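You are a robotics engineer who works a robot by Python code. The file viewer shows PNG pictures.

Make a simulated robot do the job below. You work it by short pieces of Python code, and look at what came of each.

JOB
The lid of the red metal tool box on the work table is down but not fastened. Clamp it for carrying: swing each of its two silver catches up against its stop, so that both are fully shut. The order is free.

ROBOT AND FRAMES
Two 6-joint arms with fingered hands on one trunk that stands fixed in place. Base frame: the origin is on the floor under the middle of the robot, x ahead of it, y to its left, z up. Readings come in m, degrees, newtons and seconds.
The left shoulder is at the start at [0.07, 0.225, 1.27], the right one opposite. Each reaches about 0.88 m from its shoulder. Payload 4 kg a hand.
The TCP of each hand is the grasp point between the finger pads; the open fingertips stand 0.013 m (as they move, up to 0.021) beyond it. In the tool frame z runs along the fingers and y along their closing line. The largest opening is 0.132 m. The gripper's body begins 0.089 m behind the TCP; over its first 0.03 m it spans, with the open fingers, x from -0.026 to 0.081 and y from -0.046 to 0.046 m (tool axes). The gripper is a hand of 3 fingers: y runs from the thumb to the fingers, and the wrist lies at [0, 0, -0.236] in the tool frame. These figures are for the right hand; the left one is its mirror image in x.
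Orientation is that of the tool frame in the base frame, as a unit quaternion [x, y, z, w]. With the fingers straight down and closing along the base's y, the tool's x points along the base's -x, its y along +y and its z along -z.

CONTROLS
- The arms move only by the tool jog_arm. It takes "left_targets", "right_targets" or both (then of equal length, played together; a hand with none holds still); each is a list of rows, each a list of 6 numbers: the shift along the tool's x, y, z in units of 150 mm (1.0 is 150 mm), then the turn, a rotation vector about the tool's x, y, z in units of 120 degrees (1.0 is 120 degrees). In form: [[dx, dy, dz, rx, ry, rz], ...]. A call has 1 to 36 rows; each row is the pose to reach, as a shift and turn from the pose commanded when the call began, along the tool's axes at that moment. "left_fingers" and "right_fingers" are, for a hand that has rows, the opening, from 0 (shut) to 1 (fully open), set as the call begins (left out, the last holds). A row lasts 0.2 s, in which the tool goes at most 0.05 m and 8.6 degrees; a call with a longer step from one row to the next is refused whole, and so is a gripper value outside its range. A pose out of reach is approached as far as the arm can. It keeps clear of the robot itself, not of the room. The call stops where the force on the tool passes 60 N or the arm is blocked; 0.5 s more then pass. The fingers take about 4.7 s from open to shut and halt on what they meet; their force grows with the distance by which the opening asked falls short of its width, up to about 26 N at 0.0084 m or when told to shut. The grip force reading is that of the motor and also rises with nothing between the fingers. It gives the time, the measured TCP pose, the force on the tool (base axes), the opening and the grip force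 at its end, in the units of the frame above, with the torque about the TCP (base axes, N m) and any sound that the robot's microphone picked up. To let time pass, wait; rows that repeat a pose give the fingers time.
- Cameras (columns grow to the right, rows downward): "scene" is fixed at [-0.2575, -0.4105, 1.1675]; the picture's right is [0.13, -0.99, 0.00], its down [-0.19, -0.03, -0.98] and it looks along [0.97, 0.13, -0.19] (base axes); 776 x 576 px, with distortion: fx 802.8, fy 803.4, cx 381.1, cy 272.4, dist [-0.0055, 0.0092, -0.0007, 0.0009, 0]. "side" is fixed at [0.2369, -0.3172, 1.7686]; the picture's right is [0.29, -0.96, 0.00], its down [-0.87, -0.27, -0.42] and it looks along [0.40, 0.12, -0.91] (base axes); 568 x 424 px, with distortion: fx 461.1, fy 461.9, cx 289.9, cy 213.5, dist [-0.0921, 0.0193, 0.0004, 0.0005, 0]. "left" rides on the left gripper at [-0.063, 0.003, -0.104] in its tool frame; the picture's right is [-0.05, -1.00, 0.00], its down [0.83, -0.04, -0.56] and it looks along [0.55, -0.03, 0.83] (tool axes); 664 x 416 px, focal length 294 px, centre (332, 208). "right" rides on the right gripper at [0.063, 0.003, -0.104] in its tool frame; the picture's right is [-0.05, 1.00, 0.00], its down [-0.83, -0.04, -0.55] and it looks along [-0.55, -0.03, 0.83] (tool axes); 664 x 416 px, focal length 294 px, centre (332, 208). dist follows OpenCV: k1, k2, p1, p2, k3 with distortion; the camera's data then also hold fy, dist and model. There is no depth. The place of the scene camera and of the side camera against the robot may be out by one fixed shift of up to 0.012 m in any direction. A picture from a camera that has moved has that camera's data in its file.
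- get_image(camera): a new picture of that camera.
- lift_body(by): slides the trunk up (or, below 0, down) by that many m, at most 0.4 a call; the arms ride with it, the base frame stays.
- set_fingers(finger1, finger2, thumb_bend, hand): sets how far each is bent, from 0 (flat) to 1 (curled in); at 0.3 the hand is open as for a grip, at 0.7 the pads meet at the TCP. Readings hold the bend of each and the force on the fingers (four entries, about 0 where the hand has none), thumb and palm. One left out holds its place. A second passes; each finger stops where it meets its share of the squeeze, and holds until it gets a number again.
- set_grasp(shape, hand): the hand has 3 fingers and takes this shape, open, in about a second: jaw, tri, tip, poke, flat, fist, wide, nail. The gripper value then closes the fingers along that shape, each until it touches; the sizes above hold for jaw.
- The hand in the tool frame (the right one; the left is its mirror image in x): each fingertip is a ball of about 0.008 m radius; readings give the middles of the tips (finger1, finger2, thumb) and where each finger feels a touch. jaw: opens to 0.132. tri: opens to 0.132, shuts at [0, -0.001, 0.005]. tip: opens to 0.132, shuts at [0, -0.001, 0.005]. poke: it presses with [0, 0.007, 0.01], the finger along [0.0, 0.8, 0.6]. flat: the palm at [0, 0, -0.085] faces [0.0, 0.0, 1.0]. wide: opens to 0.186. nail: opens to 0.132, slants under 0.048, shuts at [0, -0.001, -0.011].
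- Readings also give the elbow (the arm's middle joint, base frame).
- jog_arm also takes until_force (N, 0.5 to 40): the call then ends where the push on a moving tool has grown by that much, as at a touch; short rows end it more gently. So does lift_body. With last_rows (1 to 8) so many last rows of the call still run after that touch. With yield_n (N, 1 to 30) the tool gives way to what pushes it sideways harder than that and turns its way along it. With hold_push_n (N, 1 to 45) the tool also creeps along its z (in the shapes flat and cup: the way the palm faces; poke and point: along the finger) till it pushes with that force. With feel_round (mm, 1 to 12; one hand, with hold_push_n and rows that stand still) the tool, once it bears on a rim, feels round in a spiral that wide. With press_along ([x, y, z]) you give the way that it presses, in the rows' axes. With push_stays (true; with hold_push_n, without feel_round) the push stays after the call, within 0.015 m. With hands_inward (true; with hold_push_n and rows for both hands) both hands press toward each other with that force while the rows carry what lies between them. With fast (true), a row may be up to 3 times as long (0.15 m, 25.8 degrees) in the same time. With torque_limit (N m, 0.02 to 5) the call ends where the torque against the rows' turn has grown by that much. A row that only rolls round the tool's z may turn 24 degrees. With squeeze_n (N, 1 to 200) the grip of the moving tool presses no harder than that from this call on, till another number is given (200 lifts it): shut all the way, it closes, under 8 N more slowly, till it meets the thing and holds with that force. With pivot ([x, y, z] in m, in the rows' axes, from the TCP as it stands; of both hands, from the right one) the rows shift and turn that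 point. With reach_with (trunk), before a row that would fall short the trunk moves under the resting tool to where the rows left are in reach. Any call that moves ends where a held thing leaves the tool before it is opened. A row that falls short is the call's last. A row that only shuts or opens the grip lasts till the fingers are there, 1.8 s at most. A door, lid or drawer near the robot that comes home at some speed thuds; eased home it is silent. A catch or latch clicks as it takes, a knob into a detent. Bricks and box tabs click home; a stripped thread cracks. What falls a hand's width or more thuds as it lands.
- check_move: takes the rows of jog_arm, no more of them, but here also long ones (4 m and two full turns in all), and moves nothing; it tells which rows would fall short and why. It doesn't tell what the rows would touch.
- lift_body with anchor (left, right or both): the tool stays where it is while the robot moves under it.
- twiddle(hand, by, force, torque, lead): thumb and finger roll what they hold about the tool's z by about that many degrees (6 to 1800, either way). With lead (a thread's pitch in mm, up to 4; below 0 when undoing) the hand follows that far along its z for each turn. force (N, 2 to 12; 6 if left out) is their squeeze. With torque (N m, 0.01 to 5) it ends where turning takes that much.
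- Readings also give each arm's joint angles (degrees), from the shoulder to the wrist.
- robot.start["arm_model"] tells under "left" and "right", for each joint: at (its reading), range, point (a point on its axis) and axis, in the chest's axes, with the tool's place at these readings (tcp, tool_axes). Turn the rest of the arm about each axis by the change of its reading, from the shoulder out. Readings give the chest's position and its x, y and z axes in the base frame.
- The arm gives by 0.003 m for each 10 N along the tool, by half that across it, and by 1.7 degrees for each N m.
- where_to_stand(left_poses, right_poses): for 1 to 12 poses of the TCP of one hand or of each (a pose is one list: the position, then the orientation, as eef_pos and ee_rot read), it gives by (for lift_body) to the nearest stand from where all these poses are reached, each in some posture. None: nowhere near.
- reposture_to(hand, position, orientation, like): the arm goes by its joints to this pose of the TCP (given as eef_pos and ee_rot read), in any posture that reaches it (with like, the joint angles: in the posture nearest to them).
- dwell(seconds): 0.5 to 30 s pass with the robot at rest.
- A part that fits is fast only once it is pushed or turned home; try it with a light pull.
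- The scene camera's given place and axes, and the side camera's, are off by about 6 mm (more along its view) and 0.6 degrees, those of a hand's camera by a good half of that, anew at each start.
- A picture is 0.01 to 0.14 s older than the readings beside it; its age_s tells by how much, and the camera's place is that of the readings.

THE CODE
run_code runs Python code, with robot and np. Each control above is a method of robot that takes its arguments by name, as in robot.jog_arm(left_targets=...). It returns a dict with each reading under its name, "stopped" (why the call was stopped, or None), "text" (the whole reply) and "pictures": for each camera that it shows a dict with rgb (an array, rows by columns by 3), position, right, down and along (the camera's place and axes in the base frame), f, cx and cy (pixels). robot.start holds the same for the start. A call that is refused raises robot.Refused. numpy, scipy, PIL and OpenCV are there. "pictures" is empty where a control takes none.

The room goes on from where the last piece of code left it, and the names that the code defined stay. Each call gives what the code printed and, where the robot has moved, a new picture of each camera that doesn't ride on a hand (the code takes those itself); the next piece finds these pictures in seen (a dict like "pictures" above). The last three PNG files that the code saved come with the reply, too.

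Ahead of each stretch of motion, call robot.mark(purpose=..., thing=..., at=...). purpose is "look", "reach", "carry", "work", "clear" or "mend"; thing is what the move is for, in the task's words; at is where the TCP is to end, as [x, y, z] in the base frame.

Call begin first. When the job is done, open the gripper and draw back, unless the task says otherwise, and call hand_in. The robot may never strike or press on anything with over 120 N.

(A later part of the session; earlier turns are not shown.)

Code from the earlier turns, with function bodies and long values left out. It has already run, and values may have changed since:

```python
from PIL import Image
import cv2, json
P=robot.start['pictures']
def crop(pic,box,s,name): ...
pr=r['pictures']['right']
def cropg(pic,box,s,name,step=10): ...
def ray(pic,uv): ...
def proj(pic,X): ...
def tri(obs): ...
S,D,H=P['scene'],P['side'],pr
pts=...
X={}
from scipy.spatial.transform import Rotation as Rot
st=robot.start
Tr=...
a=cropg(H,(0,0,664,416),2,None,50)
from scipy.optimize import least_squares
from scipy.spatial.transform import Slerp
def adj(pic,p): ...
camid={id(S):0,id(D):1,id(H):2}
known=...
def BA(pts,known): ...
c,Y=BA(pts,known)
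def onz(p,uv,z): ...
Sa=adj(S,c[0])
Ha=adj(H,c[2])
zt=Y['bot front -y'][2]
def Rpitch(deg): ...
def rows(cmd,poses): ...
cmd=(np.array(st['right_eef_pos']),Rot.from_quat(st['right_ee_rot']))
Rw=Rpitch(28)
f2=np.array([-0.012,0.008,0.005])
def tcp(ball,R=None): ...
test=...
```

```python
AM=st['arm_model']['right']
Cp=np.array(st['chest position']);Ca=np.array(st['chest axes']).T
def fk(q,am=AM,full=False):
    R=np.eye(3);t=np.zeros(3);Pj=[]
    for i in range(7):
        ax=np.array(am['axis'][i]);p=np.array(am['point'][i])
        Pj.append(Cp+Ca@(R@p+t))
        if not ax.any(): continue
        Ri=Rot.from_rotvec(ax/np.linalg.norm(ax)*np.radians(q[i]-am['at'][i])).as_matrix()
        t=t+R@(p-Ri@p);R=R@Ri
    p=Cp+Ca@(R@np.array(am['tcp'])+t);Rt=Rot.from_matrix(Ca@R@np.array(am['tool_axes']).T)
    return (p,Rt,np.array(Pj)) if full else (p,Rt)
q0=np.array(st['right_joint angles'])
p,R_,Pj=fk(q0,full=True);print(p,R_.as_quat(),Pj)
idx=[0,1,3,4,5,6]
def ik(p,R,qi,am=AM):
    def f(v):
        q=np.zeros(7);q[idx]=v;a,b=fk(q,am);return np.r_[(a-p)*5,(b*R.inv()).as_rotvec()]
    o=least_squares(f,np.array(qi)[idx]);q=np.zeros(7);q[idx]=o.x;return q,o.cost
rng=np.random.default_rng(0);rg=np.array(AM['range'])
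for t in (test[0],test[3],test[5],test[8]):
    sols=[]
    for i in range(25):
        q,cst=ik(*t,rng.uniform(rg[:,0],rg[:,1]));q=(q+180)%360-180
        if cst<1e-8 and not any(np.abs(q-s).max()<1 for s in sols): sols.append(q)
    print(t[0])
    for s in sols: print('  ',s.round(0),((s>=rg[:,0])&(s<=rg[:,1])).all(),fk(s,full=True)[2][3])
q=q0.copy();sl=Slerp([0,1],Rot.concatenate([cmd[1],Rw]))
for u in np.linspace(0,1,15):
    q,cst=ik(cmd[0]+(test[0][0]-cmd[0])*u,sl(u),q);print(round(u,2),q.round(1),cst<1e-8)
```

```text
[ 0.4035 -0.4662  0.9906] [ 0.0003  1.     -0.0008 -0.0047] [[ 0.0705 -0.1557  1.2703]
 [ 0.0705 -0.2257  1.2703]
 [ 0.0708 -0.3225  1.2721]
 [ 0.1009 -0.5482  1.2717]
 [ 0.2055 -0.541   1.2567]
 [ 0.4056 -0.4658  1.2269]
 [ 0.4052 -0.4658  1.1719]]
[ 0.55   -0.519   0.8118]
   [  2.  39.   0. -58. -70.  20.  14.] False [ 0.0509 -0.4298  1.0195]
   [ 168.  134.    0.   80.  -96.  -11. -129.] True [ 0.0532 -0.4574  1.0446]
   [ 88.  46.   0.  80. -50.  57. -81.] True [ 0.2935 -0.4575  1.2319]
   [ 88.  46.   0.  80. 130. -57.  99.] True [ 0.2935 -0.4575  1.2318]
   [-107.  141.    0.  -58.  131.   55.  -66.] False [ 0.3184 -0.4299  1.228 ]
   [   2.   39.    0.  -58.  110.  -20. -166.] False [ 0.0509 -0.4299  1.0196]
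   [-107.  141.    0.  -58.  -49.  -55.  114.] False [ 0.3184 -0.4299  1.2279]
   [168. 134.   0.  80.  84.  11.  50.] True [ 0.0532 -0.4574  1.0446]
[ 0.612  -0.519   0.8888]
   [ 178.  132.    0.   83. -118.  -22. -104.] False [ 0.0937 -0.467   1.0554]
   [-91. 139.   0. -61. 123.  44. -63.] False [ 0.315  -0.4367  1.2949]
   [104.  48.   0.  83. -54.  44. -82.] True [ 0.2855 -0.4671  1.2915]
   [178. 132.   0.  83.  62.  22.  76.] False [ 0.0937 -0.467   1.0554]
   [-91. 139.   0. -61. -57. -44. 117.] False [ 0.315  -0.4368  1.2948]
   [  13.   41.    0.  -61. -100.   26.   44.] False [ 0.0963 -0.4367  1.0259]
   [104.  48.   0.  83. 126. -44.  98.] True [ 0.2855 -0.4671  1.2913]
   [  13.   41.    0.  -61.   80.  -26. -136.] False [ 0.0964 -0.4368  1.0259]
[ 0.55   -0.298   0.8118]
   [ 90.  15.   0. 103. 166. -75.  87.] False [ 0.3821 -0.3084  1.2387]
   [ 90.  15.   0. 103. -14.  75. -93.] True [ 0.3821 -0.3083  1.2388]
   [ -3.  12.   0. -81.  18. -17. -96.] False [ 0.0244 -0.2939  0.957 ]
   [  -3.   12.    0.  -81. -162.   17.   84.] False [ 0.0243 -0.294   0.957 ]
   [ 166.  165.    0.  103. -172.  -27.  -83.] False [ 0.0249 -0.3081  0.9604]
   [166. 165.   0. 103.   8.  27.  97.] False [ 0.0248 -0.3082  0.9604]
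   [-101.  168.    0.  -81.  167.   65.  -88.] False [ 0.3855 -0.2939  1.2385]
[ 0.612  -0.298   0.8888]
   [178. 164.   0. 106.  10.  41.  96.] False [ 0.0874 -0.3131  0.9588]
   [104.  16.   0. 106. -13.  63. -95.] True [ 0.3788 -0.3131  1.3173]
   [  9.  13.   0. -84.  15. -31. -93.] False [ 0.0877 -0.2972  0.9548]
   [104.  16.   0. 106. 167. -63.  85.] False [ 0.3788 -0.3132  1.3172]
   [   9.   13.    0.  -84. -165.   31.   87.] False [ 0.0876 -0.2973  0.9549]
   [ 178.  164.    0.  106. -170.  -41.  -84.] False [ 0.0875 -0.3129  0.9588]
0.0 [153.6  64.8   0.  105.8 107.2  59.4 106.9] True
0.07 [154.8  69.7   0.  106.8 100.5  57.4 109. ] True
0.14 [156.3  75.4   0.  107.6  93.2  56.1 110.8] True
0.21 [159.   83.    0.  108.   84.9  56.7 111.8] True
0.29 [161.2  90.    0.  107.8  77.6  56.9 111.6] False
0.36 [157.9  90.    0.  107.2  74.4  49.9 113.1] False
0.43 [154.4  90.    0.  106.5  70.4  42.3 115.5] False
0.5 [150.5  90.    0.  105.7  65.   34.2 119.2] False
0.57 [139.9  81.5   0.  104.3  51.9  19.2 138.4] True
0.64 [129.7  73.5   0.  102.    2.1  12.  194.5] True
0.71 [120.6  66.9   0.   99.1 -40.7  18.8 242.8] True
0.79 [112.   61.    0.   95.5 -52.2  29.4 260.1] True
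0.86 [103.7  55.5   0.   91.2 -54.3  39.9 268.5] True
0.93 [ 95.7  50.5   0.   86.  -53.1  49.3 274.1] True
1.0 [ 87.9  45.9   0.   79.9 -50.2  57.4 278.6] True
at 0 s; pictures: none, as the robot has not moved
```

```python
pf,Rf=fk(q0)
Rc=(cmd[1]*Rf.inv()).as_matrix()
Cp=cmd[0]+Rc@(Cp-pf);Ca=Rc@Ca
print(Cp,fk(q0)[0])
RB=Rpitch(20)*Rot.from_euler('z',180,degrees=True); f1=np.array([0.012,0.008,0.005])
pre=np.array([0.565,-0.512,0.818])
paths={}
for nm,R,f,qi in (('A',Rpitch(28),f2,[88,46,0,80,130,-57,99]),('B',RB,f1,[88,46,0,80,-50,57,99])):
    qg,cst=ik(pre-R.apply(f),R,qi);print(nm,qg.round(1),cst)
    n=24;ps=[fk(q0+(qg-q0)*u) for u in np.linspace(0,1,n+1)]
    for a,b in zip(ps[:-1],ps[1:]): print(b[0],b[1].apply([0,0,1]).round(2),round(np.linalg.norm(b[0]-a[0]),3),round(np.degrees((a[1].inv()*b[1]).magnitude()),1))
    paths[nm]=ps[1:]
    ext=[(np.array(b)-R.apply(f),R) for b in [(0.605,-.512,.82),(0.603,-.512,.87),(0.63,-.512,.893),(0.58,-.48,.89),(0.565,-.29,.82),(0.605,-.29,.82),(0.603,-.29,.87),(0.63,-.29,.893),(0.52,-.32,.95)]]
    print(robot.check_move(right_targets=rows(cmd,ps[1:]+ext))['text'])
```

```text
[0.0492 0.0005 1.2676] [ 0.4218 -0.4662  0.9824]
A [ 89.5  48.4   0.   82.5 128.3 -58.7  96.7] 1.2305312473929222e-21
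[ 0.428  -0.4653  0.9693] [-0.    0.03 -1.  ] 0.014 2.4
[ 0.4343 -0.4651  0.9568] [ 0.03  0.05 -1.  ] 0.014 2.4
[ 0.4409 -0.4657  0.9449] [ 0.06  0.07 -1.  ] 0.014 2.4
[ 0.4476 -0.467   0.9335] [ 0.1   0.09 -0.99] 0.013 2.4
[ 0.4546 -0.4691  0.9226] [ 0.13  0.1  -0.99] 0.013 2.4
[ 0.4618 -0.4719  0.9123] [ 0.17  0.11 -0.98] 0.013 2.4
[ 0.4691 -0.4754  0.9024] [ 0.21  0.12 -0.97] 0.013 2.5
[ 0.4764 -0.4795  0.893 ] [ 0.25  0.12 -0.96] 0.013 2.5
[ 0.4839 -0.4841  0.8841] [ 0.3   0.11 -0.95] 0.012 2.6
[ 0.4913 -0.4891  0.8758] [ 0.34  0.11 -0.93] 0.012 2.6
[ 0.4987 -0.4944  0.8679] [ 0.38  0.1  -0.92] 0.012 2.7
[ 0.5059 -0.4998  0.8606] [ 0.43  0.09 -0.9 ] 0.012 2.8
[ 0.513  -0.5052  0.8538] [ 0.47  0.08 -0.88] 0.011 2.8
[ 0.5198 -0.5103  0.8474] [ 0.51  0.06 -0.86] 0.011 2.9
[ 0.5263 -0.5152  0.8416] [ 0.56  0.05 -0.83] 0.01 3.0
[ 0.5323 -0.5195  0.8364] [ 0.6   0.04 -0.8 ] 0.009 3.1
[ 0.5379 -0.5231  0.8316] [ 0.64  0.02 -0.77] 0.008 3.1
[ 0.543  -0.5259  0.8272] [ 0.68  0.01 -0.74] 0.007 3.2
[ 0.5473 -0.5278  0.8233] [ 0.72  0.   -0.7 ] 0.006 3.3
[ 0.5509 -0.5286  0.8199] [ 0.75 -0.   -0.66] 0.005 3.4
[ 0.5535 -0.5283  0.8168] [ 0.79 -0.01 -0.61] 0.004 3.4
[ 0.5552 -0.5268  0.8141] [ 0.82 -0.01 -0.57] 0.004 3.5
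[ 0.5557 -0.524   0.8118] [ 0.85 -0.01 -0.52] 0.004 3.5
[ 0.555  -0.52    0.8098] [ 0.88  0.   -0.47] 0.005 3.6
right hand would fall short: row 13, 14, 15, 16, 17, 18, 19, 20, 21, 22, 23, 24, 25, 26, 30, 31 (row 13: the arm can't take that pose from this posture; short by 0.007 m and 2.0 degrees; another posture of the arm reaches the last pose; with reach_with the robot looks for a place from which the rows are in reach)
right fingertips at the last pose, as now bent (base frame): [[0.505, -0.254, 0.94], [0.515, -0.254, 0.962], [0.51, -0.403, 0.949]]
B [ 82.3  43.3   0.   80.3 -45.2  71.8  97.1] 7.39022849177673e-15
[ 0.4157 -0.5018  0.9706] [-0.05 -0.13 -0.99] 0.038 7.2
[ 0.4095 -0.5368  0.9628] [-0.07 -0.25 -0.97] 0.036 7.3
[ 0.4038 -0.5706  0.9589] [-0.09 -0.37 -0.93] 0.035 7.4
[ 0.3994 -0.6027  0.9584] [-0.11 -0.48 -0.87] 0.032 7.5
[ 0.3969 -0.6326  0.9611] [-0.11 -0.58 -0.81] 0.03 7.6
[ 0.3966 -0.6598  0.9663] [-0.1  -0.68 -0.73] 0.028 7.7
[ 0.3989 -0.6839  0.9734] [-0.08 -0.76 -0.65] 0.025 7.8
[ 0.4041 -0.7044  0.9815] [-0.05 -0.83 -0.56] 0.023 7.9
[ 0.4123 -0.7211  0.99  ] [-0.01 -0.88 -0.47] 0.02 8.0
[ 0.4232 -0.7337  0.998 ] [ 0.05 -0.92 -0.38] 0.019 8.1
[ 0.4368 -0.7421  1.0048] [ 0.12 -0.95 -0.3 ] 0.017 8.2
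[ 0.4525 -0.746   1.0096] [ 0.2  -0.95 -0.23] 0.017 8.3
[ 0.4699 -0.7456  1.0117] [ 0.29 -0.94 -0.16] 0.018 8.3
[ 0.4883 -0.7407  1.0106] [ 0.38 -0.92 -0.11] 0.019 8.4
[ 0.5069 -0.7316  1.006 ] [ 0.48 -0.88 -0.07] 0.021 8.5
[ 0.525  -0.7183  0.9975] [ 0.57 -0.82 -0.05] 0.024 8.5
[ 0.5417 -0.7012  0.985 ] [ 0.66 -0.75 -0.05] 0.027 8.6
[ 0.5562 -0.6804  0.9686] [ 0.75 -0.66 -0.05] 0.03 8.6
[ 0.5677 -0.6565  0.9485] [ 0.82 -0.57 -0.08] 0.033 8.6
[ 0.5753 -0.6298  0.925 ] [ 0.88 -0.47 -0.11] 0.036 8.6
[ 0.5785 -0.6007  0.8985] [ 0.92 -0.36 -0.16] 0.039 8.7
[ 0.5766 -0.5697  0.8698] [ 0.95 -0.24 -0.22] 0.042 8.7
[ 0.5693 -0.5373  0.8396] [ 0.95 -0.12 -0.28] 0.045 8.7
[ 0.5562 -0.504   0.8084] [ 0.94 -0.   -0.34] 0.047 8.7
every row is in reach
right fingertips at the last pose, as now bent (base frame): [[0.515, -0.386, 0.96], [0.509, -0.386, 0.937], [0.511, -0.237, 0.951]]
at 0 s; pictures: scene, side
```

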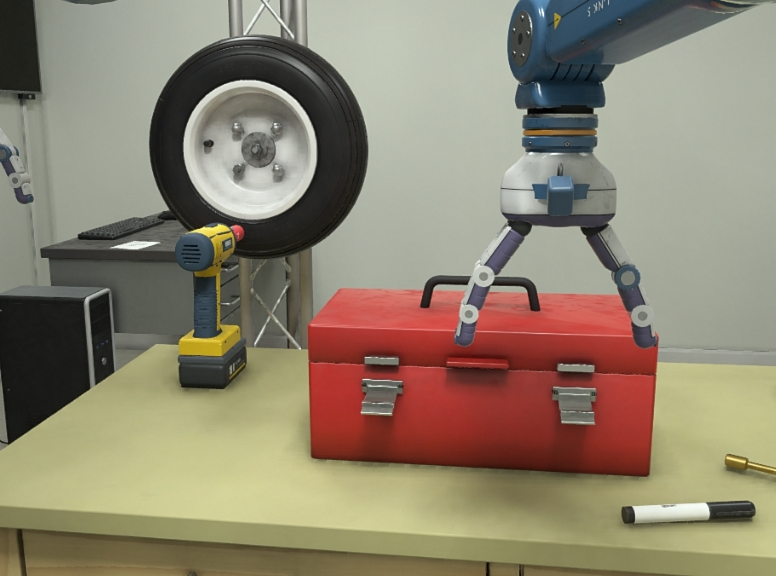

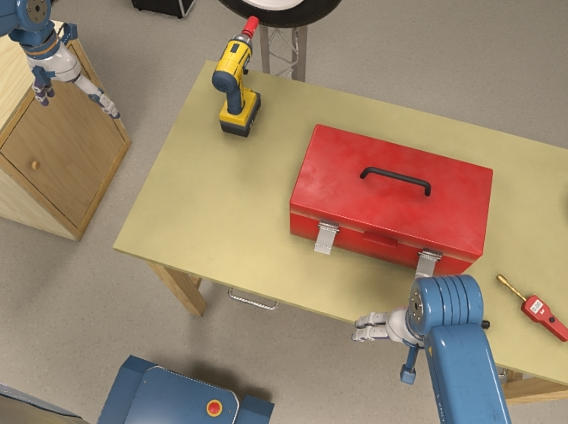

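```python
RW=Rpitch(20)*Rot.from_euler('z',155,degrees=True)
print('tips',RW.apply([[0.012,0.008,0.005],[-0.012,0.008,0.005],[0,-0.009,0.004]]),'cam',RW.apply([0.081,0,-0.089]))
goal=pre-RW.apply(f1)
def ease(n,k=3):
    w=np.minimum(np.minimum(np.arange(1,n+1),np.arange(n,0,-1))/k,1.0);return np.cumsum(w)/w.sum()
sl=Slerp([0,1],Rot.concatenate([cmd[1],RW]))
us=np.clip(ease(23),0,1)
ps=[(cmd[0]+(goal-cmd[0])*u,sl(u)) for u in us]
q=q0.copy();prev=cmd
for p,R in ps:
    q[1]=min(q[1],85)
    q,cst=ik(p,R,q);print(p,R.apply([0,0,1]).round(2),q.round(0),cst<1e-8,round(np.degrees((prev[1].inv()*R).magnitude()),1),fk(q,full=True)[2][3].round(2));prev=(p,R)
ext=[(np.array(b)-RW.apply(f1),RW) for b in [(0.605,-.512,.82),(0.603,-.512,.87),(0.63,-.512,.893),(0.58,-.48,.89),(0.565,-.29,.82),(0.605,-.29,.82),(0.603,-.29,.87),(0.63,-.29,.893),(0.52,-.32,.95)]]
print(robot.check_move(right_targets=rows(cmd,ps+ext))['text'])
```

```text
tips [[ 0.0096 -0.0022  0.0117]
 [ 0.0021 -0.0123 -0.0088]
 [ 0.0025  0.0082 -0.0049]] cam [-0.0585  0.0342  0.0994]
[ 0.4239 -0.4669  0.9796] [-0.02  0.02 -1.  ] [172.  90.   0. 109.  89.  82. 111.] False 2.5 [ 0.12 -0.55  1.26]
[ 0.4282 -0.4683  0.974 ] [-0.01  0.07 -1.  ] [171.  90.   0. 107.  91.  80. 112.] False 5.1 [ 0.12 -0.55  1.26]
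[ 0.4345 -0.4704  0.9656] [ 0.02  0.14 -0.99] [170.  90.   0. 103.  96.  76. 114.] False 7.6 [ 0.12 -0.55  1.26]
[ 0.4409 -0.4724  0.9572] [ 0.06  0.21 -0.98] [168.  90.   0. 100. 100.  72. 115.] False 7.6 [ 0.12 -0.55  1.26]
[ 0.4473 -0.4745  0.9489] [ 0.1   0.28 -0.96] [165.  90.   0.  97. 105.  68. 116.] False 7.6 [ 0.12 -0.55  1.26]
[ 0.4536 -0.4766  0.9405] [ 0.15  0.33 -0.93] [163.  90.   0.  94. 110.  64. 117.] False 7.6 [ 0.12 -0.55  1.26]
[ 0.46   -0.4787  0.9321] [ 0.21  0.38 -0.9 ] [160.  90.   0.  91. 116.  60. 117.] False 7.6 [ 0.12 -0.55  1.26]
[ 0.4663 -0.4807  0.9237] [ 0.27  0.42 -0.87] [157.  90.   0.  89. 122.  55. 117.] False 7.6 [ 0.12 -0.55  1.26]
[ 0.4727 -0.4828  0.9153] [ 0.33  0.45 -0.83] [154.  90.   0.  88. 129.  50. 116.] False 7.6 [ 0.12 -0.55  1.25]
[ 0.4791 -0.4849  0.9069] [ 0.39  0.47 -0.79] [150.  90.   0.  86. 138.  46. 115.] False 7.6 [ 0.12 -0.55  1.25]
[ 0.4854 -0.487   0.8985] [ 0.46  0.48 -0.75] [147.  90.   0.  86. 147.  41. 112.] False 7.6 [ 0.12 -0.55  1.25]
[ 0.4918 -0.489   0.8902] [ 0.52  0.48 -0.7 ] [135.  83.   0.  85. 175.  35.  96.] True 7.6 [ 0.14 -0.54  1.28]
[ 0.4982 -0.4911  0.8818] [ 0.59  0.47 -0.66] [126.  78.   0.  84. 200.  35.  81.] True 7.6 [ 0.17 -0.54  1.28]
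[ 0.5045 -0.4932  0.8734] [ 0.65  0.45 -0.61] [119.  73.   0.  83. 222.  37.  70.] True 7.6 [ 0.19 -0.53  1.28]
[ 0.5109 -0.4953  0.865 ] [ 0.71  0.42 -0.57] [112.  70.   0.  82. 240.  42.  63.] True 7.6 [ 0.21 -0.53  1.28]
[ 0.5172 -0.4974  0.8566] [ 0.76  0.38 -0.53] [106.  66.   0.  82. 254.  47.  60.] True 7.6 [ 0.23 -0.52  1.27]
[ 0.5236 -0.4994  0.8482] [ 0.81  0.33 -0.49] [100.  62.   0.  81. 266.  53.  59.] True 7.6 [ 0.25 -0.51  1.26]
[ 0.53   -0.5015  0.8399] [ 0.85  0.28 -0.45] [ 95.  58.   0.  81. 277.  58.  60.] True 7.6 [ 0.27 -0.5   1.25]
[ 0.5363 -0.5036  0.8315] [ 0.88  0.22 -0.41] [ 91.  55.   0.  81. 287.  63.  62.] True 7.6 [ 0.28 -0.49  1.24]
[ 0.5427 -0.5057  0.8231] [ 0.91  0.15 -0.39] [ 87.  51.   0.  80. 297.  66.  65.] True 7.6 [ 0.3  -0.47  1.22]
[ 0.5491 -0.5077  0.8147] [ 0.93  0.08 -0.36] [ 84.  47.   0.  80. 306.  70.  69.] True 7.6 [ 0.31 -0.46  1.21]
[ 0.5533 -0.5091  0.8091] [ 0.94  0.03 -0.35] [ 82.  45.   0.  79. 312.  71.  72.] True 5.1 [ 0.32 -0.45  1.2 ]
[ 0.5554 -0.5098  0.8063] [ 0.94 -0.   -0.34] [ 81.  43.   0.  79. 314.  72.  73.] True 2.5 [ 0.32 -0.45  1.2 ]
right hand would fall short: row 11, 12, 13, 14, 15, 16, 17, 18, 19, 20, 24, 25, 26, 27, 28, 29, 30, 31, 32 (row 11: joint 4 at its end (1 is at the shoulder); short by 0.012 m and 8.0 degrees; another posture of the arm reaches the last pose; with reach_with the robot looks for a place from which the rows are in reach)
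right fingertips at the last pose, as now bent (base frame): [[0.523, -0.38, 0.987], [0.517, -0.39, 0.966], [0.501, -0.249, 0.918]]
at 0 s; pictures: scene, side
```

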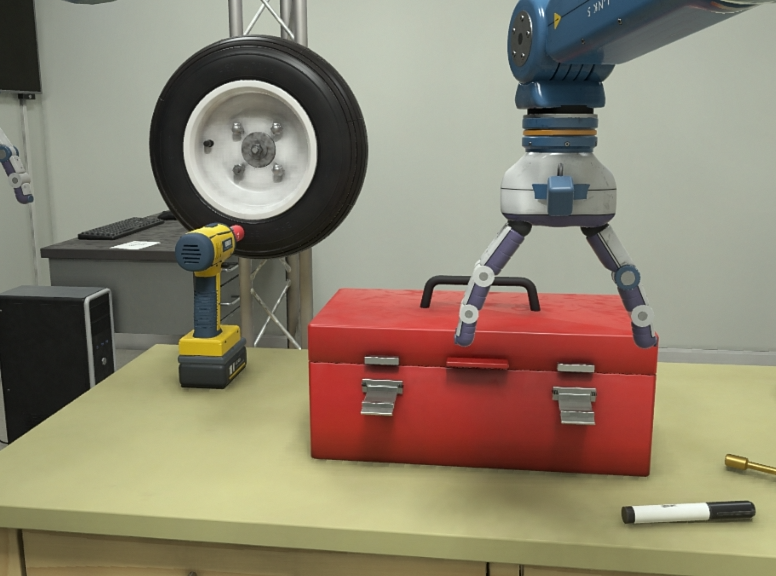

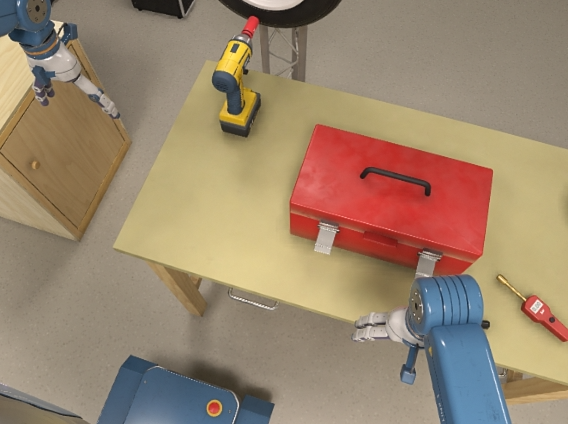

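```python
RW=Rpitch(20)*Rot.from_euler('z',-155,degrees=True)
print('tips',RW.apply([[0.012,0.008,0.005],[-0.012,0.008,0.005],[0,-0.009,0.004]]),'cam',RW.apply([0.081,0,-0.089]))
goal=pre-RW.apply(f1)
sl=Slerp([0,1],Rot.concatenate([cmd[1],RW]))
us=np.clip(ease(23),0,1)
ps=[(cmd[0]+(goal-cmd[0])*u,sl(u)) for u in us]
def show(ps):
    q=q0.copy();prev=cmd
    for p,R in ps:
        q[1]=min(q[1],85)
        q,cst=ik(p,R,q);print(p,R.apply([0,0,1]).round(2),q.round(0),cst<1e-8,round(np.degrees((prev[1].inv()*R).magnitude()),1),fk(q,full=True)[2][3].round(2));prev=(p,R)
show(ps)
ext=[(np.array(b)-RW.apply(f1),RW) for b in [(0.605,-.512,.82),(0.603,-.512,.87),(0.63,-.512,.893),(0.58,-.48,.89),(0.565,-.29,.82),(0.605,-.29,.82),(0.603,-.29,.87),(0.63,-.29,.893),(0.52,-.32,.95)]]
print(robot.check_move(right_targets=rows(cmd,ps+ext))['text'])
```

```text
tips [[ 0.0073 -0.0123  0.0053]
 [-0.0002 -0.0022 -0.0151]
 [ 0.0051  0.0082  0.0022]] cam [-0.0585 -0.0342  0.0994]
[ 0.424  -0.4667  0.9797] [-0.02 -0.03 -1.  ] [166.  81.   0. 111.  92.  75. 110.] True 2.5 [ 0.14 -0.54  1.31]
[ 0.4283 -0.4678  0.9743] [-0.01 -0.08 -1.  ] [161.  75.   0. 112.  92.  68. 109.] True 5.1 [ 0.15 -0.54  1.34]
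[ 0.4347 -0.4694  0.9662] [ 0.02 -0.15 -0.99] [156.  69.   0. 114.  89.  62. 108.] True 7.6 [ 0.17 -0.53  1.36]
[ 0.4412 -0.471   0.9582] [ 0.06 -0.22 -0.97] [152.  65.   0. 115.  84.  57. 109.] True 7.6 [ 0.19 -0.52  1.37]
[ 0.4477 -0.4726  0.9501] [ 0.1  -0.28 -0.95] [148.  61.   0. 117.  78.  54. 111.] True 7.6 [ 0.2  -0.51  1.38]
[ 0.4542 -0.4742  0.942 ] [ 0.15 -0.34 -0.93] [145.  58.   0. 118.  70.  51. 113.] True 7.6 [ 0.22 -0.5   1.39]
[ 0.4606 -0.4758  0.9339] [ 0.21 -0.39 -0.9 ] [141.  55.   0. 119.  62.  50. 116.] True 7.6 [ 0.23 -0.49  1.39]
[ 0.4671 -0.4774  0.9258] [ 0.27 -0.43 -0.86] [138.  53.   0. 120.  53.  50. 120.] True 7.6 [ 0.25 -0.48  1.39]
[ 0.4736 -0.479   0.9177] [ 0.33 -0.46 -0.83] [134.  51.   0. 121.  44.  50. 123.] True 7.6 [ 0.26 -0.48  1.38]
[ 0.4801 -0.4805  0.9097] [ 0.39 -0.48 -0.79] [130.  50.   0. 121.  35.  52. 126.] True 7.6 [ 0.27 -0.47  1.38]
[ 0.4865 -0.4821  0.9016] [ 0.46 -0.49 -0.74] [126.  49.   0. 120.  26.  54. 127.] True 7.6 [ 0.28 -0.47  1.36]
[ 0.493  -0.4837  0.8935] [ 0.52 -0.49 -0.7 ] [122.  48.   0. 120.  18.  57. 128.] True 7.6 [ 0.29 -0.47  1.35]
[ 0.4995 -0.4853  0.8854] [ 0.59 -0.48 -0.65] [118.  48.   0. 118.  10.  59. 128.] True 7.6 [ 0.3  -0.46  1.34]
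[ 0.506  -0.4869  0.8773] [ 0.65 -0.45 -0.61] [114.  47.   0. 116.   3.  62. 128.] True 7.6 [ 0.31 -0.46  1.33]
[ 0.5124 -0.4885  0.8692] [ 0.71 -0.42 -0.56] [110.  47.   0. 114.  -4.  64. 127.] True 7.6 [ 0.31 -0.46  1.31]
[ 0.5189 -0.4901  0.8612] [ 0.76 -0.38 -0.52] [106.  47.   0. 111. -11.  66. 126.] True 7.6 [ 0.31 -0.46  1.3 ]
[ 0.5254 -0.4917  0.8531] [ 0.81 -0.34 -0.48] [102.  47.   0. 107. -18.  67. 125.] True 7.6 [ 0.32 -0.46  1.28]
[ 0.5318 -0.4933  0.845 ] [ 0.85 -0.28 -0.45] [ 99.  46.   0. 103. -24.  68. 123.] True 7.6 [ 0.32 -0.46  1.27]
[ 0.5383 -0.4949  0.8369] [ 0.88 -0.22 -0.41] [ 95.  46.   0.  99. -30.  69. 123.] True 7.6 [ 0.32 -0.46  1.25]
[ 0.5448 -0.4965  0.8288] [ 0.91 -0.15 -0.38] [ 91.  45.   0.  94. -35.  70. 122.] True 7.6 [ 0.32 -0.45  1.24]
[ 0.5513 -0.4981  0.8207] [ 0.93 -0.08 -0.36] [ 87.  44.   0.  88. -40.  71. 121.] True 7.6 [ 0.32 -0.45  1.22]
[ 0.5556 -0.4991  0.8154] [ 0.94 -0.03 -0.35] [ 85.  44.   0.  84. -44.  71. 121.] True 5.1 [ 0.32 -0.45  1.21]
[ 0.5577 -0.4997  0.8127] [ 0.94  0.   -0.34] [ 84.  43.   0.  82. -45.  72. 121.] True 2.5 [ 0.32 -0.45  1.21]
every row is in reach
right fingertips at the last pose, as now bent (base frame): [[0.508, -0.38, 0.933], [0.502, -0.369, 0.912], [0.521, -0.24, 0.986]]
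at 0 s; pictures: scene, side
```

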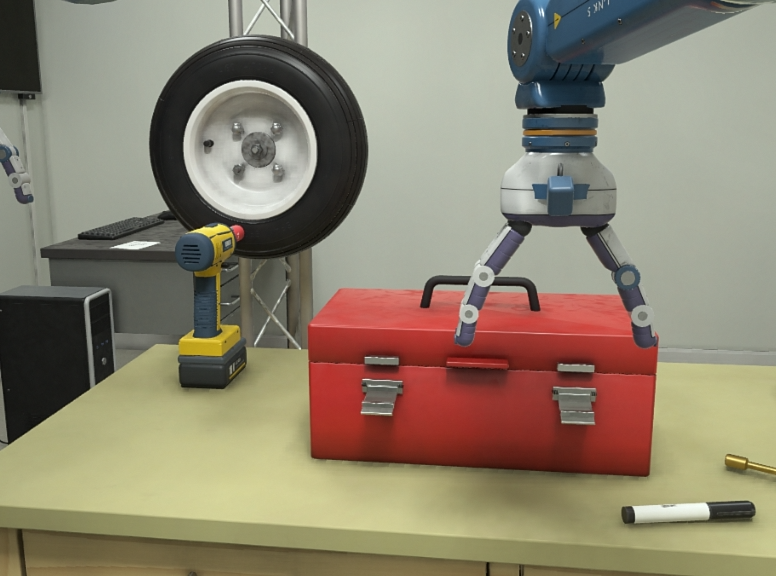

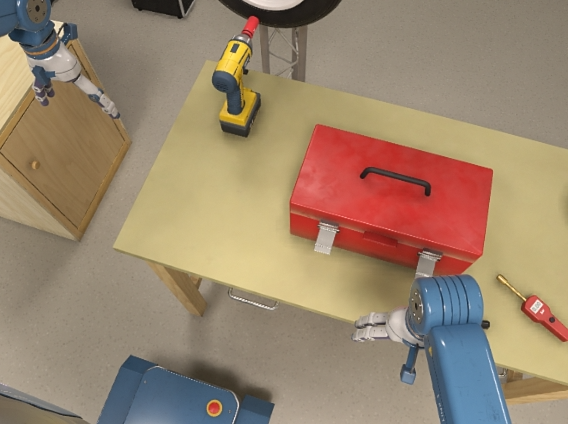

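```python
RW=Rpitch(20)*Rot.from_euler('z',-150,degrees=True)
mid=np.array([0.006,-0.0005,0.0045])
pre=np.array([0.568,-0.512,0.814])
goal=pre-RW.apply(mid)
sl=Slerp([0,1],Rot.concatenate([cmd[1],RW]))
ps=[(cmd[0]+(goal-cmd[0])*u,sl(u)) for u in np.clip(ease(22),0,1)]
chk=robot.check_move(right_targets=rows(cmd,ps))['text'];print(chk)
assert 'every row' in chk
robot.mark(purpose='reach',thing='right silver catch of the tool box',at=[float(x) for x in goal])
r=robot.jog_arm(right_targets=rows(cmd,ps),right_fingers=0.0)
print(r['text']);cmd=ps[-1]
print(goal,np.array(r['right_eef_pos'])-goal,(Rot.from_quat(r['right_ee_rot'])*RW.inv()).as_rotvec(degrees=True))
r2=r
H2=robot.get_image(camera='right')['pictures']['right']
cropg(H2,(0,0,664,416),2,'c.png',50);
```

```text
every row is in reach
right fingertips at the last pose, as now bent (base frame): [[0.565, -0.577, 0.793], [0.559, -0.564, 0.773], [0.581, -0.443, 0.857]]
time_s: 4.9
left_eef_pos: [0.6595, 0.2243, 1.0681]
left_ee_rot: [-0.001, 1.0, -0.001, -0.002]
left_force: [-0.2, 0.2, -0.7]
left_wrist_torque: [0.0, 0.0, 0.02]
left_opening: 0.1319
left_finger_force: 0.0
left_shape: jaw
left_bend: [0.3, 0.3, 0.3]
left_finger forces: [0.0, 0.0, 0.0, 0.0, 0.1, 0.1]
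left_fingertips: [[-0.0119, 0.0737, 0.0052], [0.0116, 0.0739, 0.0054], [0.0, -0.0748, 0.004]]
left_joint angles: [128.1, 0.0, 0.0, 67.0, 0.0, -60.2, 90.0]
left_elbow: [0.3428, 0.225, 1.4446]
right_eef_pos: [0.5683, -0.5073, 0.819]
right_ee_rot: [0.771, -0.21, 0.578, -0.165]
right_force: [-0.3, -0.3, 0.2]
right_wrist_torque: [0.02, -0.01, 0.05]
right_opening: 0.0456
right_finger_force: 5.5
right_shape: jaw
right_bend: [0.69, 0.69, 0.39]
right_finger forces: [0.0, 0.1, 0.1, 0.1, 0.0, 0.0]
right_fingertips: [[0.0123, 0.008, 0.0053], [-0.0127, 0.0092, 0.0071], [-0.0002, -0.0641, 0.0054]]
right_joint angles: [80.9, 42.4, 0.0, 77.4, -44.6, 75.1, 129.9]
right_elbow: [0.3001, -0.4442, 1.2041]
right joints allow a turn about the tool's z of: [40.0, -300.0]
trunk travel left (down, up): [-0.803, 0.037]
chest position: [0.0244, -0.0009, 1.2698]
chest axes: [[0.9998, -0.0002, -0.0192], [0.0002, 1.0, 0.0001], [0.0192, -0.0002, 0.9998]]
[ 0.5619 -0.5094  0.8104] [0.0064 0.0021 0.0086] [ 1.135  -3.8955  0.3336]
at 5 s; pictures: scene, side, c.png
```

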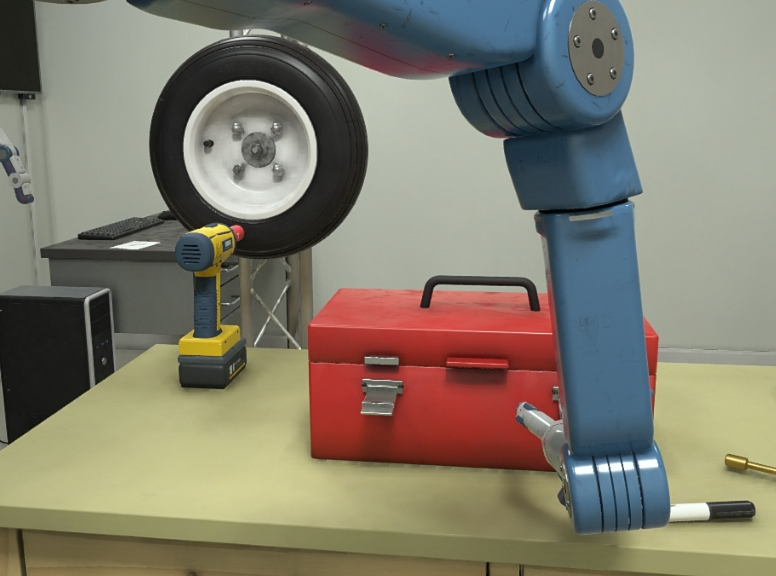

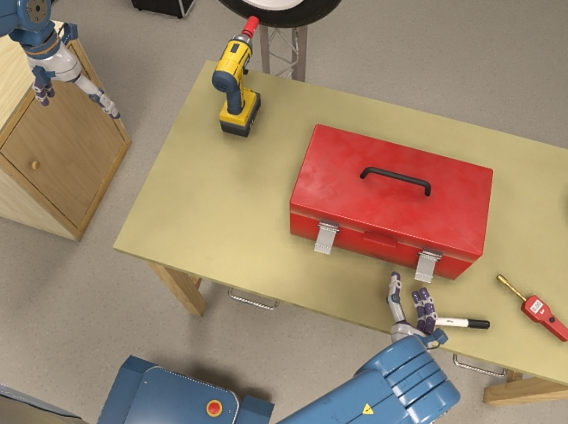

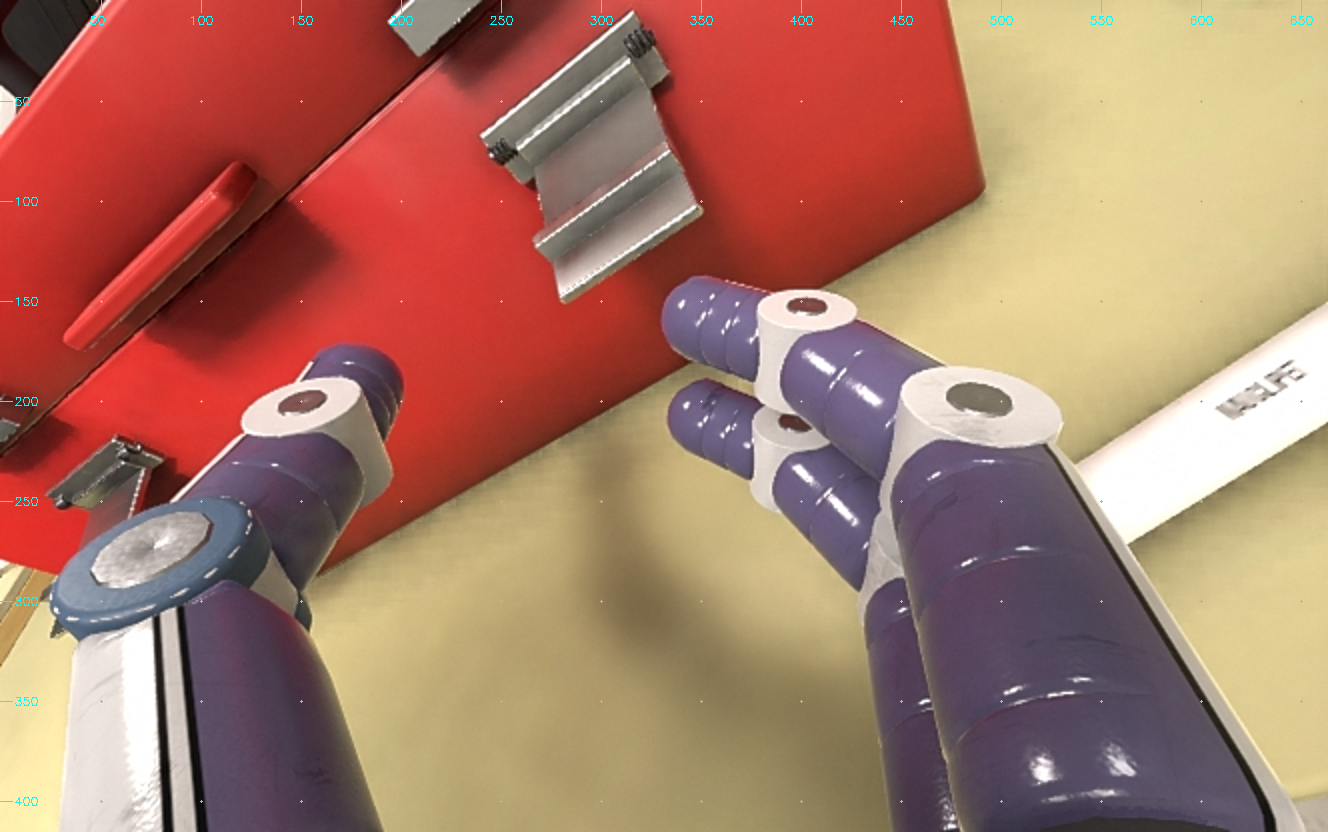

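```python
g=robot.get_image(camera='right');print(g['text']);print(r['stopped'])
H2=g['pictures']['right'];print({a:b for a,b in H2.items() if a!='rgb'})
cropg(H2,(180,0,370,165),7,'c.png');
cropg(H2,(130,120,430,260),4,'b.png');
```

```text
taken
None
{'position': array([ 0.4826, -0.5411,  0.8989]), 'right': array([-0.1474, -0.8294, -0.5388]), 'down': array([-0.7268,  0.4604, -0.5096]), 'along': array([ 0.6707,  0.3165, -0.6707]), 'f': 294.1, 'cx': 332.0, 'cy': 208.0, 'age_s': 0.046}
at 7 s; pictures: c.png, b.png
```

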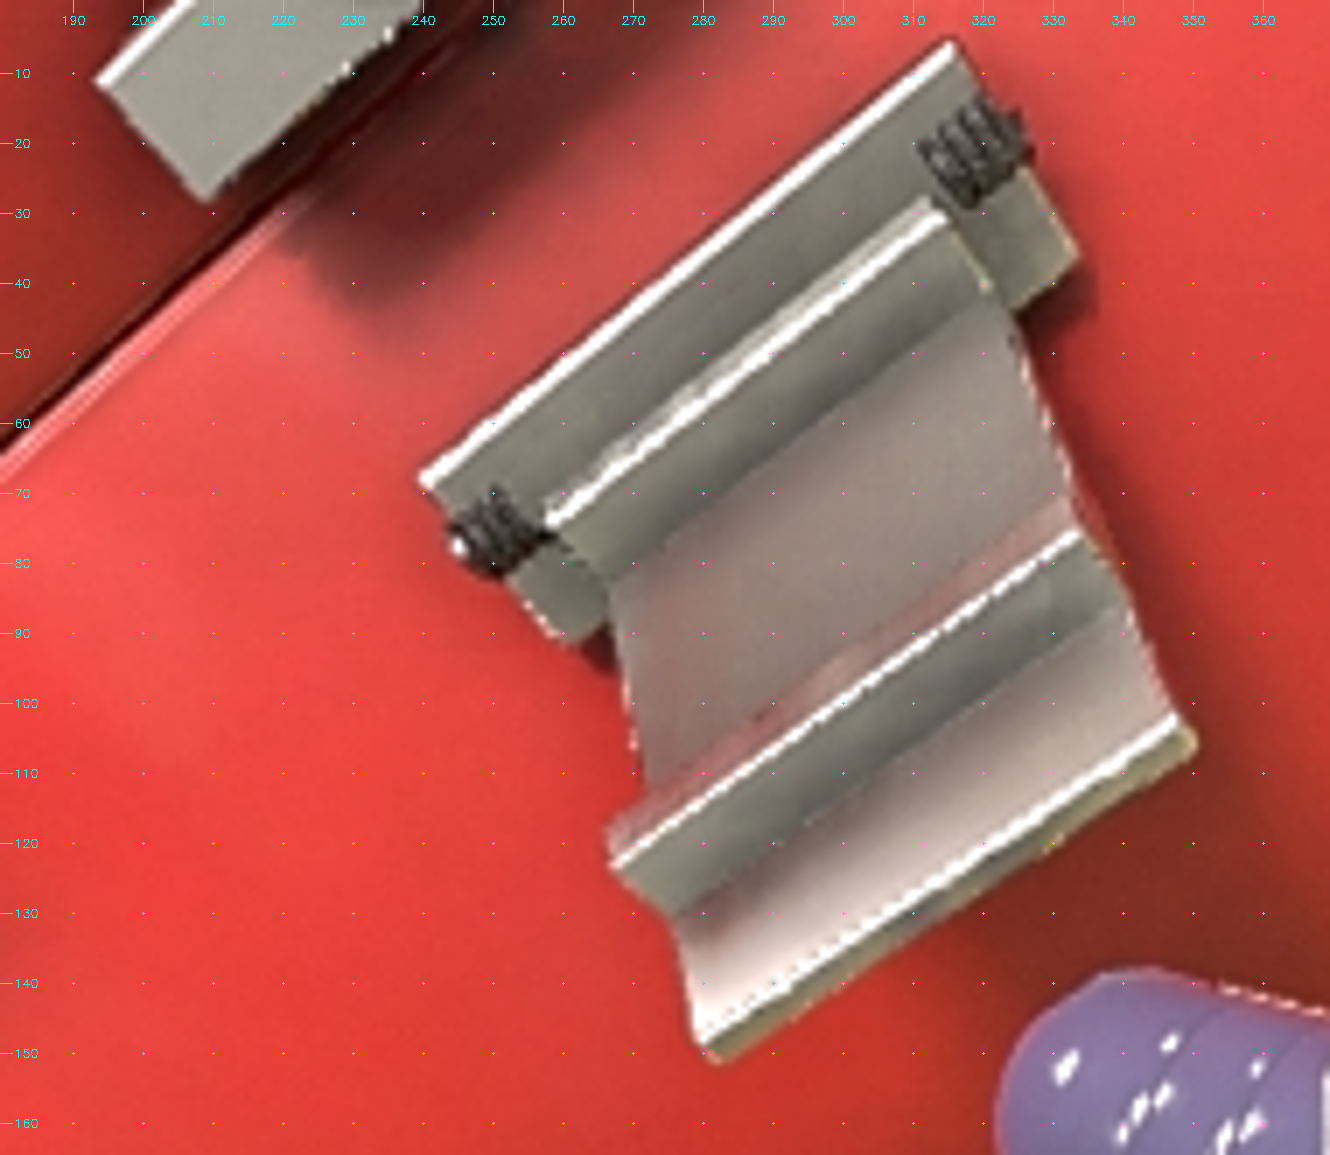

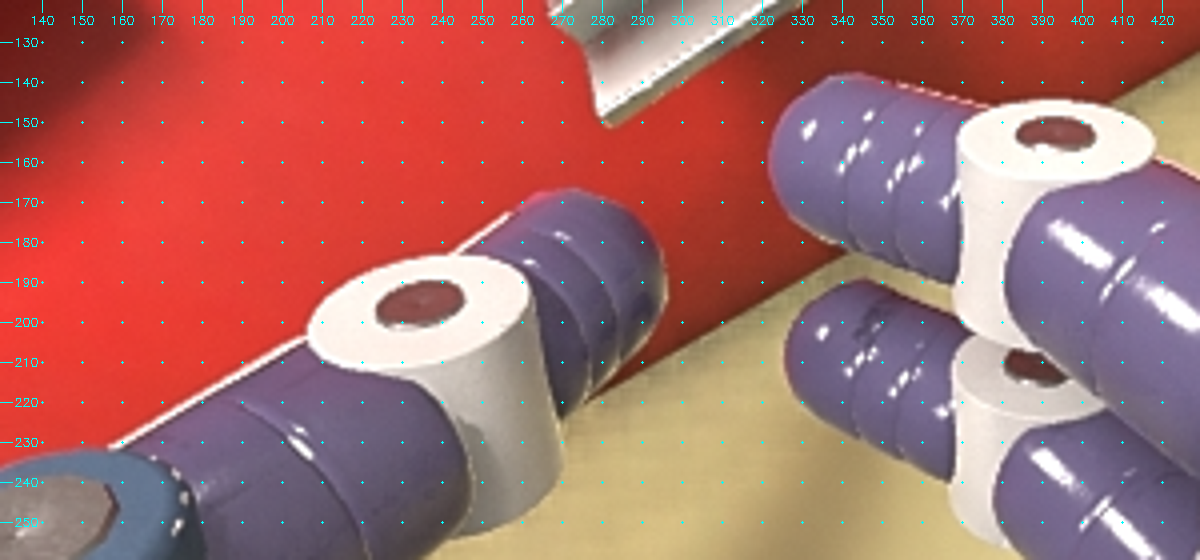

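```python
print({k:v for k,v in g.items() if k.startswith('right')})
camid[id(H2)]=2
pts2={k:list(v) for k,v in pts.items()}
pts2['R tip +y'].append((H2,(279.7,149)))
pts2['R tip -y'].append((H2,(348.7,103)))
pts2['R hook +y'].append((H2,(266.7,123)))
pts2['R hook -y'].append((H2,(334,75.5)))
pts2['R pin +y'].append((H2,(245,78)))
pts2['R pin -y'].append((H2,(325,17)))
pts2['R keep +y'].append((H2,(193.5,11.5)))
pts2['bot front -y'].append((H2,(493,95.5)))
c2,Y2=BA(pts2,known)
g=robot.get_image(camera='right');H3=g['pictures']['right']
print(g.keys(),H3['position'])
cropg(H3,(130,0,430,260),4,'b.png');
print(robot.check_move(right_targets=[[0,0,0,0,0,0]])['text'])
print(robot.check_move(right_targets=[[0,0,1,0,0,0]])['text'])
Rm=Rot.from_quat(r['right_ee_rot']);print(Rm.apply(r['right_fingertips'])+r['right_eef_pos'],Rm.apply([0,0,.15]))
```

```text
{}
[[ 0.0033  0.0036  0.0102 -0.0026  0.003  -0.0032]
 [ 0.0059 -0.0019  0.0016 -0.0014 -0.0047  0.0026]
 [-0.0009  0.0007  0.0014  0.0006 -0.0016  0.0014]] 13.279995621823025
L tip +y [ 0.5906 -0.273   0.8369] [0.0025 0.0013 0.0019]
L tip -y [ 0.5916 -0.3083  0.8365] [0.0019 0.0011 0.0017]
L hook +y [ 0.6019 -0.2722  0.8451] [0.0025 0.0013 0.0019]
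L hook -y [ 0.6038 -0.3084  0.8435] [0.0019 0.0011 0.0017]
L pin +y [ 0.64   -0.2659  0.8529] [0.0027 0.0014 0.002 ]
L pin -y [ 0.641  -0.3152  0.8523] [0.0022 0.0011 0.0017]
L keep +y [ 0.6341 -0.2705  0.888 ] [0.0025 0.0014 0.0018]
L keep -y [ 0.6359 -0.3102  0.888 ] [0.0021 0.0012 0.0016]
R tip +y [ 0.5911 -0.492   0.8372] [0.0015 0.0006 0.0012]
R tip -y [ 0.5908 -0.5274  0.8373] [0.002  0.0005 0.0015]
R hook +y [ 0.6012 -0.4921  0.8457] [0.0014 0.0005 0.0011]
R hook -y [ 0.6012 -0.5274  0.8454] [0.002  0.0005 0.0013]
R pin +y [ 0.639  -0.4855  0.8546] [0.0016 0.0006 0.0011]
R pin -y [ 0.6404 -0.5345  0.8531] [0.0019 0.0005 0.0012]
R keep +y [ 0.6347 -0.49    0.8884] [0.0014 0.0006 0.0009]
R keep -y [ 0.6349 -0.5299  0.8883] [0.0022 0.0008 0.0015]
lid front +y [ 0.6448 -0.2028  0.9224] [0.0027 0.0017 0.0019]
lid back +y [ 0.8471 -0.2028  0.9223] [0.004  0.0021 0.0024]
bot front +y [ 0.6451 -0.2034  0.7545] [0.0031 0.0018 0.0027]
bot front -y [ 0.6449 -0.5982  0.7546] [0.0026 0.0009 0.0023]
dict_keys(['stopped', 'text', 'taken', 'pictures']) [ 0.4826 -0.5411  0.8989]
every row is in reach
right fingertips at the last pose, as now bent (base frame): [[0.574, -0.517, 0.828], [0.568, -0.504, 0.808], [0.573, -0.492, 0.829]]
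right hand would fall short: row 1 (row 1: the arm is stretched; short by 0.019 m and 0.0 degrees; the last pose is in reach with the trunk moved by -0.1 m; with reach_with the robot looks for a place from which the rows are in reach)
right fingertips at the last pose, as now bent (base frame): [[0.718, -0.516, 0.786], [0.713, -0.503, 0.767], [0.718, -0.491, 0.788]]
[[ 0.5753 -0.5204  0.8237]
 [ 0.5708 -0.5086  0.802 ]
 [ 0.582  -0.4522  0.8492]] [ 0.1441  0.0018 -0.0416]
at 7 s; pictures: scene, side, b.png
```

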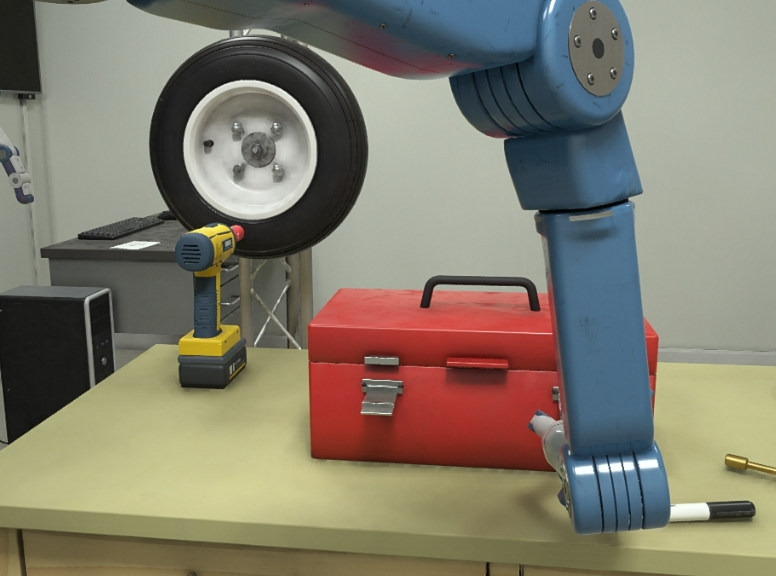

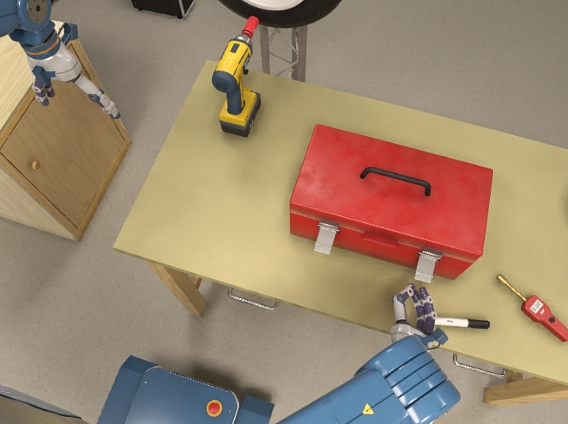

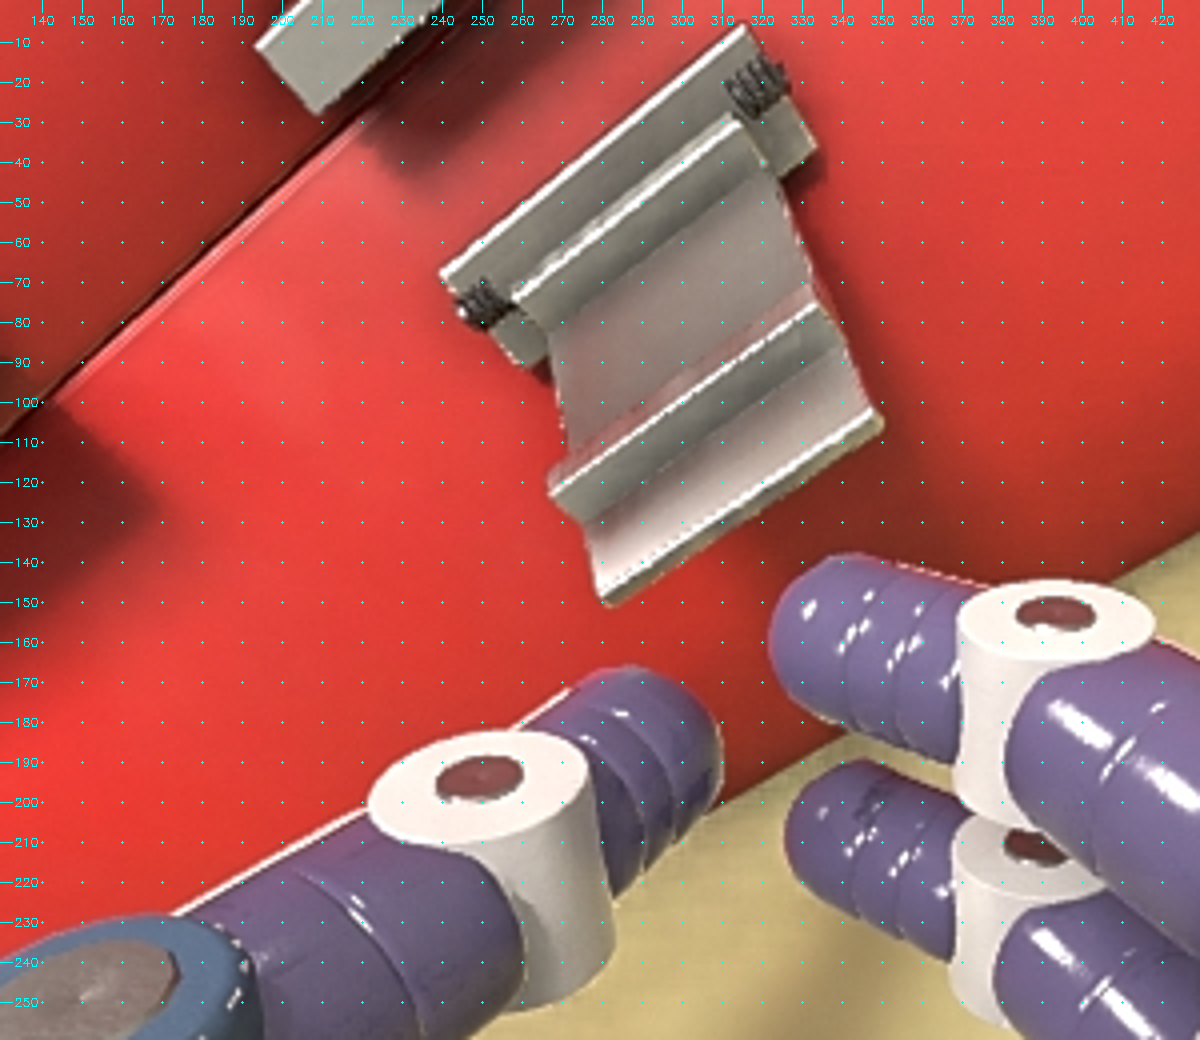

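```python
def camR(p): return Rot.from_matrix(np.array([p['right'],p['down'],p['along']]).T)
R0=Rot.from_quat(st['right_ee_rot']);Rtc=R0.inv()*camR(H);ptc=R0.inv().apply(H['position']-st['right_eef_pos'])
def pose_from_cam(p):
    R=camR(p)*Rtc.inv();return p['position']-R.apply(ptc),R
pp,Rp=pose_from_cam(H3);print(ptc,pp,Rp.as_quat(),r['right_eef_pos'])
Hb=adj(H2,c2[2])
def ony(p,uv,y):
    o,v=ray(p,uv);return o+v*(y-o[1])/v[1]
def pair(a,b,y1=-0.492,y2=-0.5274):
    f=lambda v:np.r_[proj(Hb,[v[0],y1,v[1]])[0]-a,proj(Hb,[v[0],y2,v[1]])[0]-b]
    o=least_squares(f,[.62,.85]);return o.x,round(o.cost,2)
for n,a,b in (('knuckle top',(257.5,74.5),(314,30)),('knuckle base',(267,82.5),(321.5,41)),('hook top',(266.7,123),(334,75.5)),('hook base',(276,130.5),(340.5,85.5)),('tip top',(279.3,148),(348,102)),('tip bot',(282,151.3),(350.7,106))):
    print(n,pair(np.array(a),np.array(b)))
Hl=adj(H3,c2[2])
for uv,x in (((342,159),.012),((344,207),-.012),((289,188),0)):
    o,v=ray(Hl,uv);o=Rp.inv().apply(o-pp);v=Rp.inv().apply(v);print(o+v*(0.005-o[2])/v[2])
```

```text
[ 0.0621  0.0042 -0.1032] [ 0.5676 -0.5046  0.8216] [-0.7694  0.212  -0.5795  0.1648] [0.5683, -0.5073, 0.819]
knuckle top (array([0.6383, 0.8524]), np.float64(0.16))
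knuckle base (array([0.6417, 0.8453]), np.float64(0.24))
hook top (array([0.6012, 0.8455]), np.float64(0.23))
hook base (array([0.6028, 0.8395]), np.float64(0.24))
tip top (array([0.5913, 0.8376]), np.float64(0.11))
tip bot (array([0.5909, 0.8358]), np.float64(0.09))
[0.012 0.005 0.005]
[-0.0108  0.0052  0.005 ]
[-0.0001 -0.0177  0.005 ]
at 7 s; pictures: none, as the robot has not moved
```

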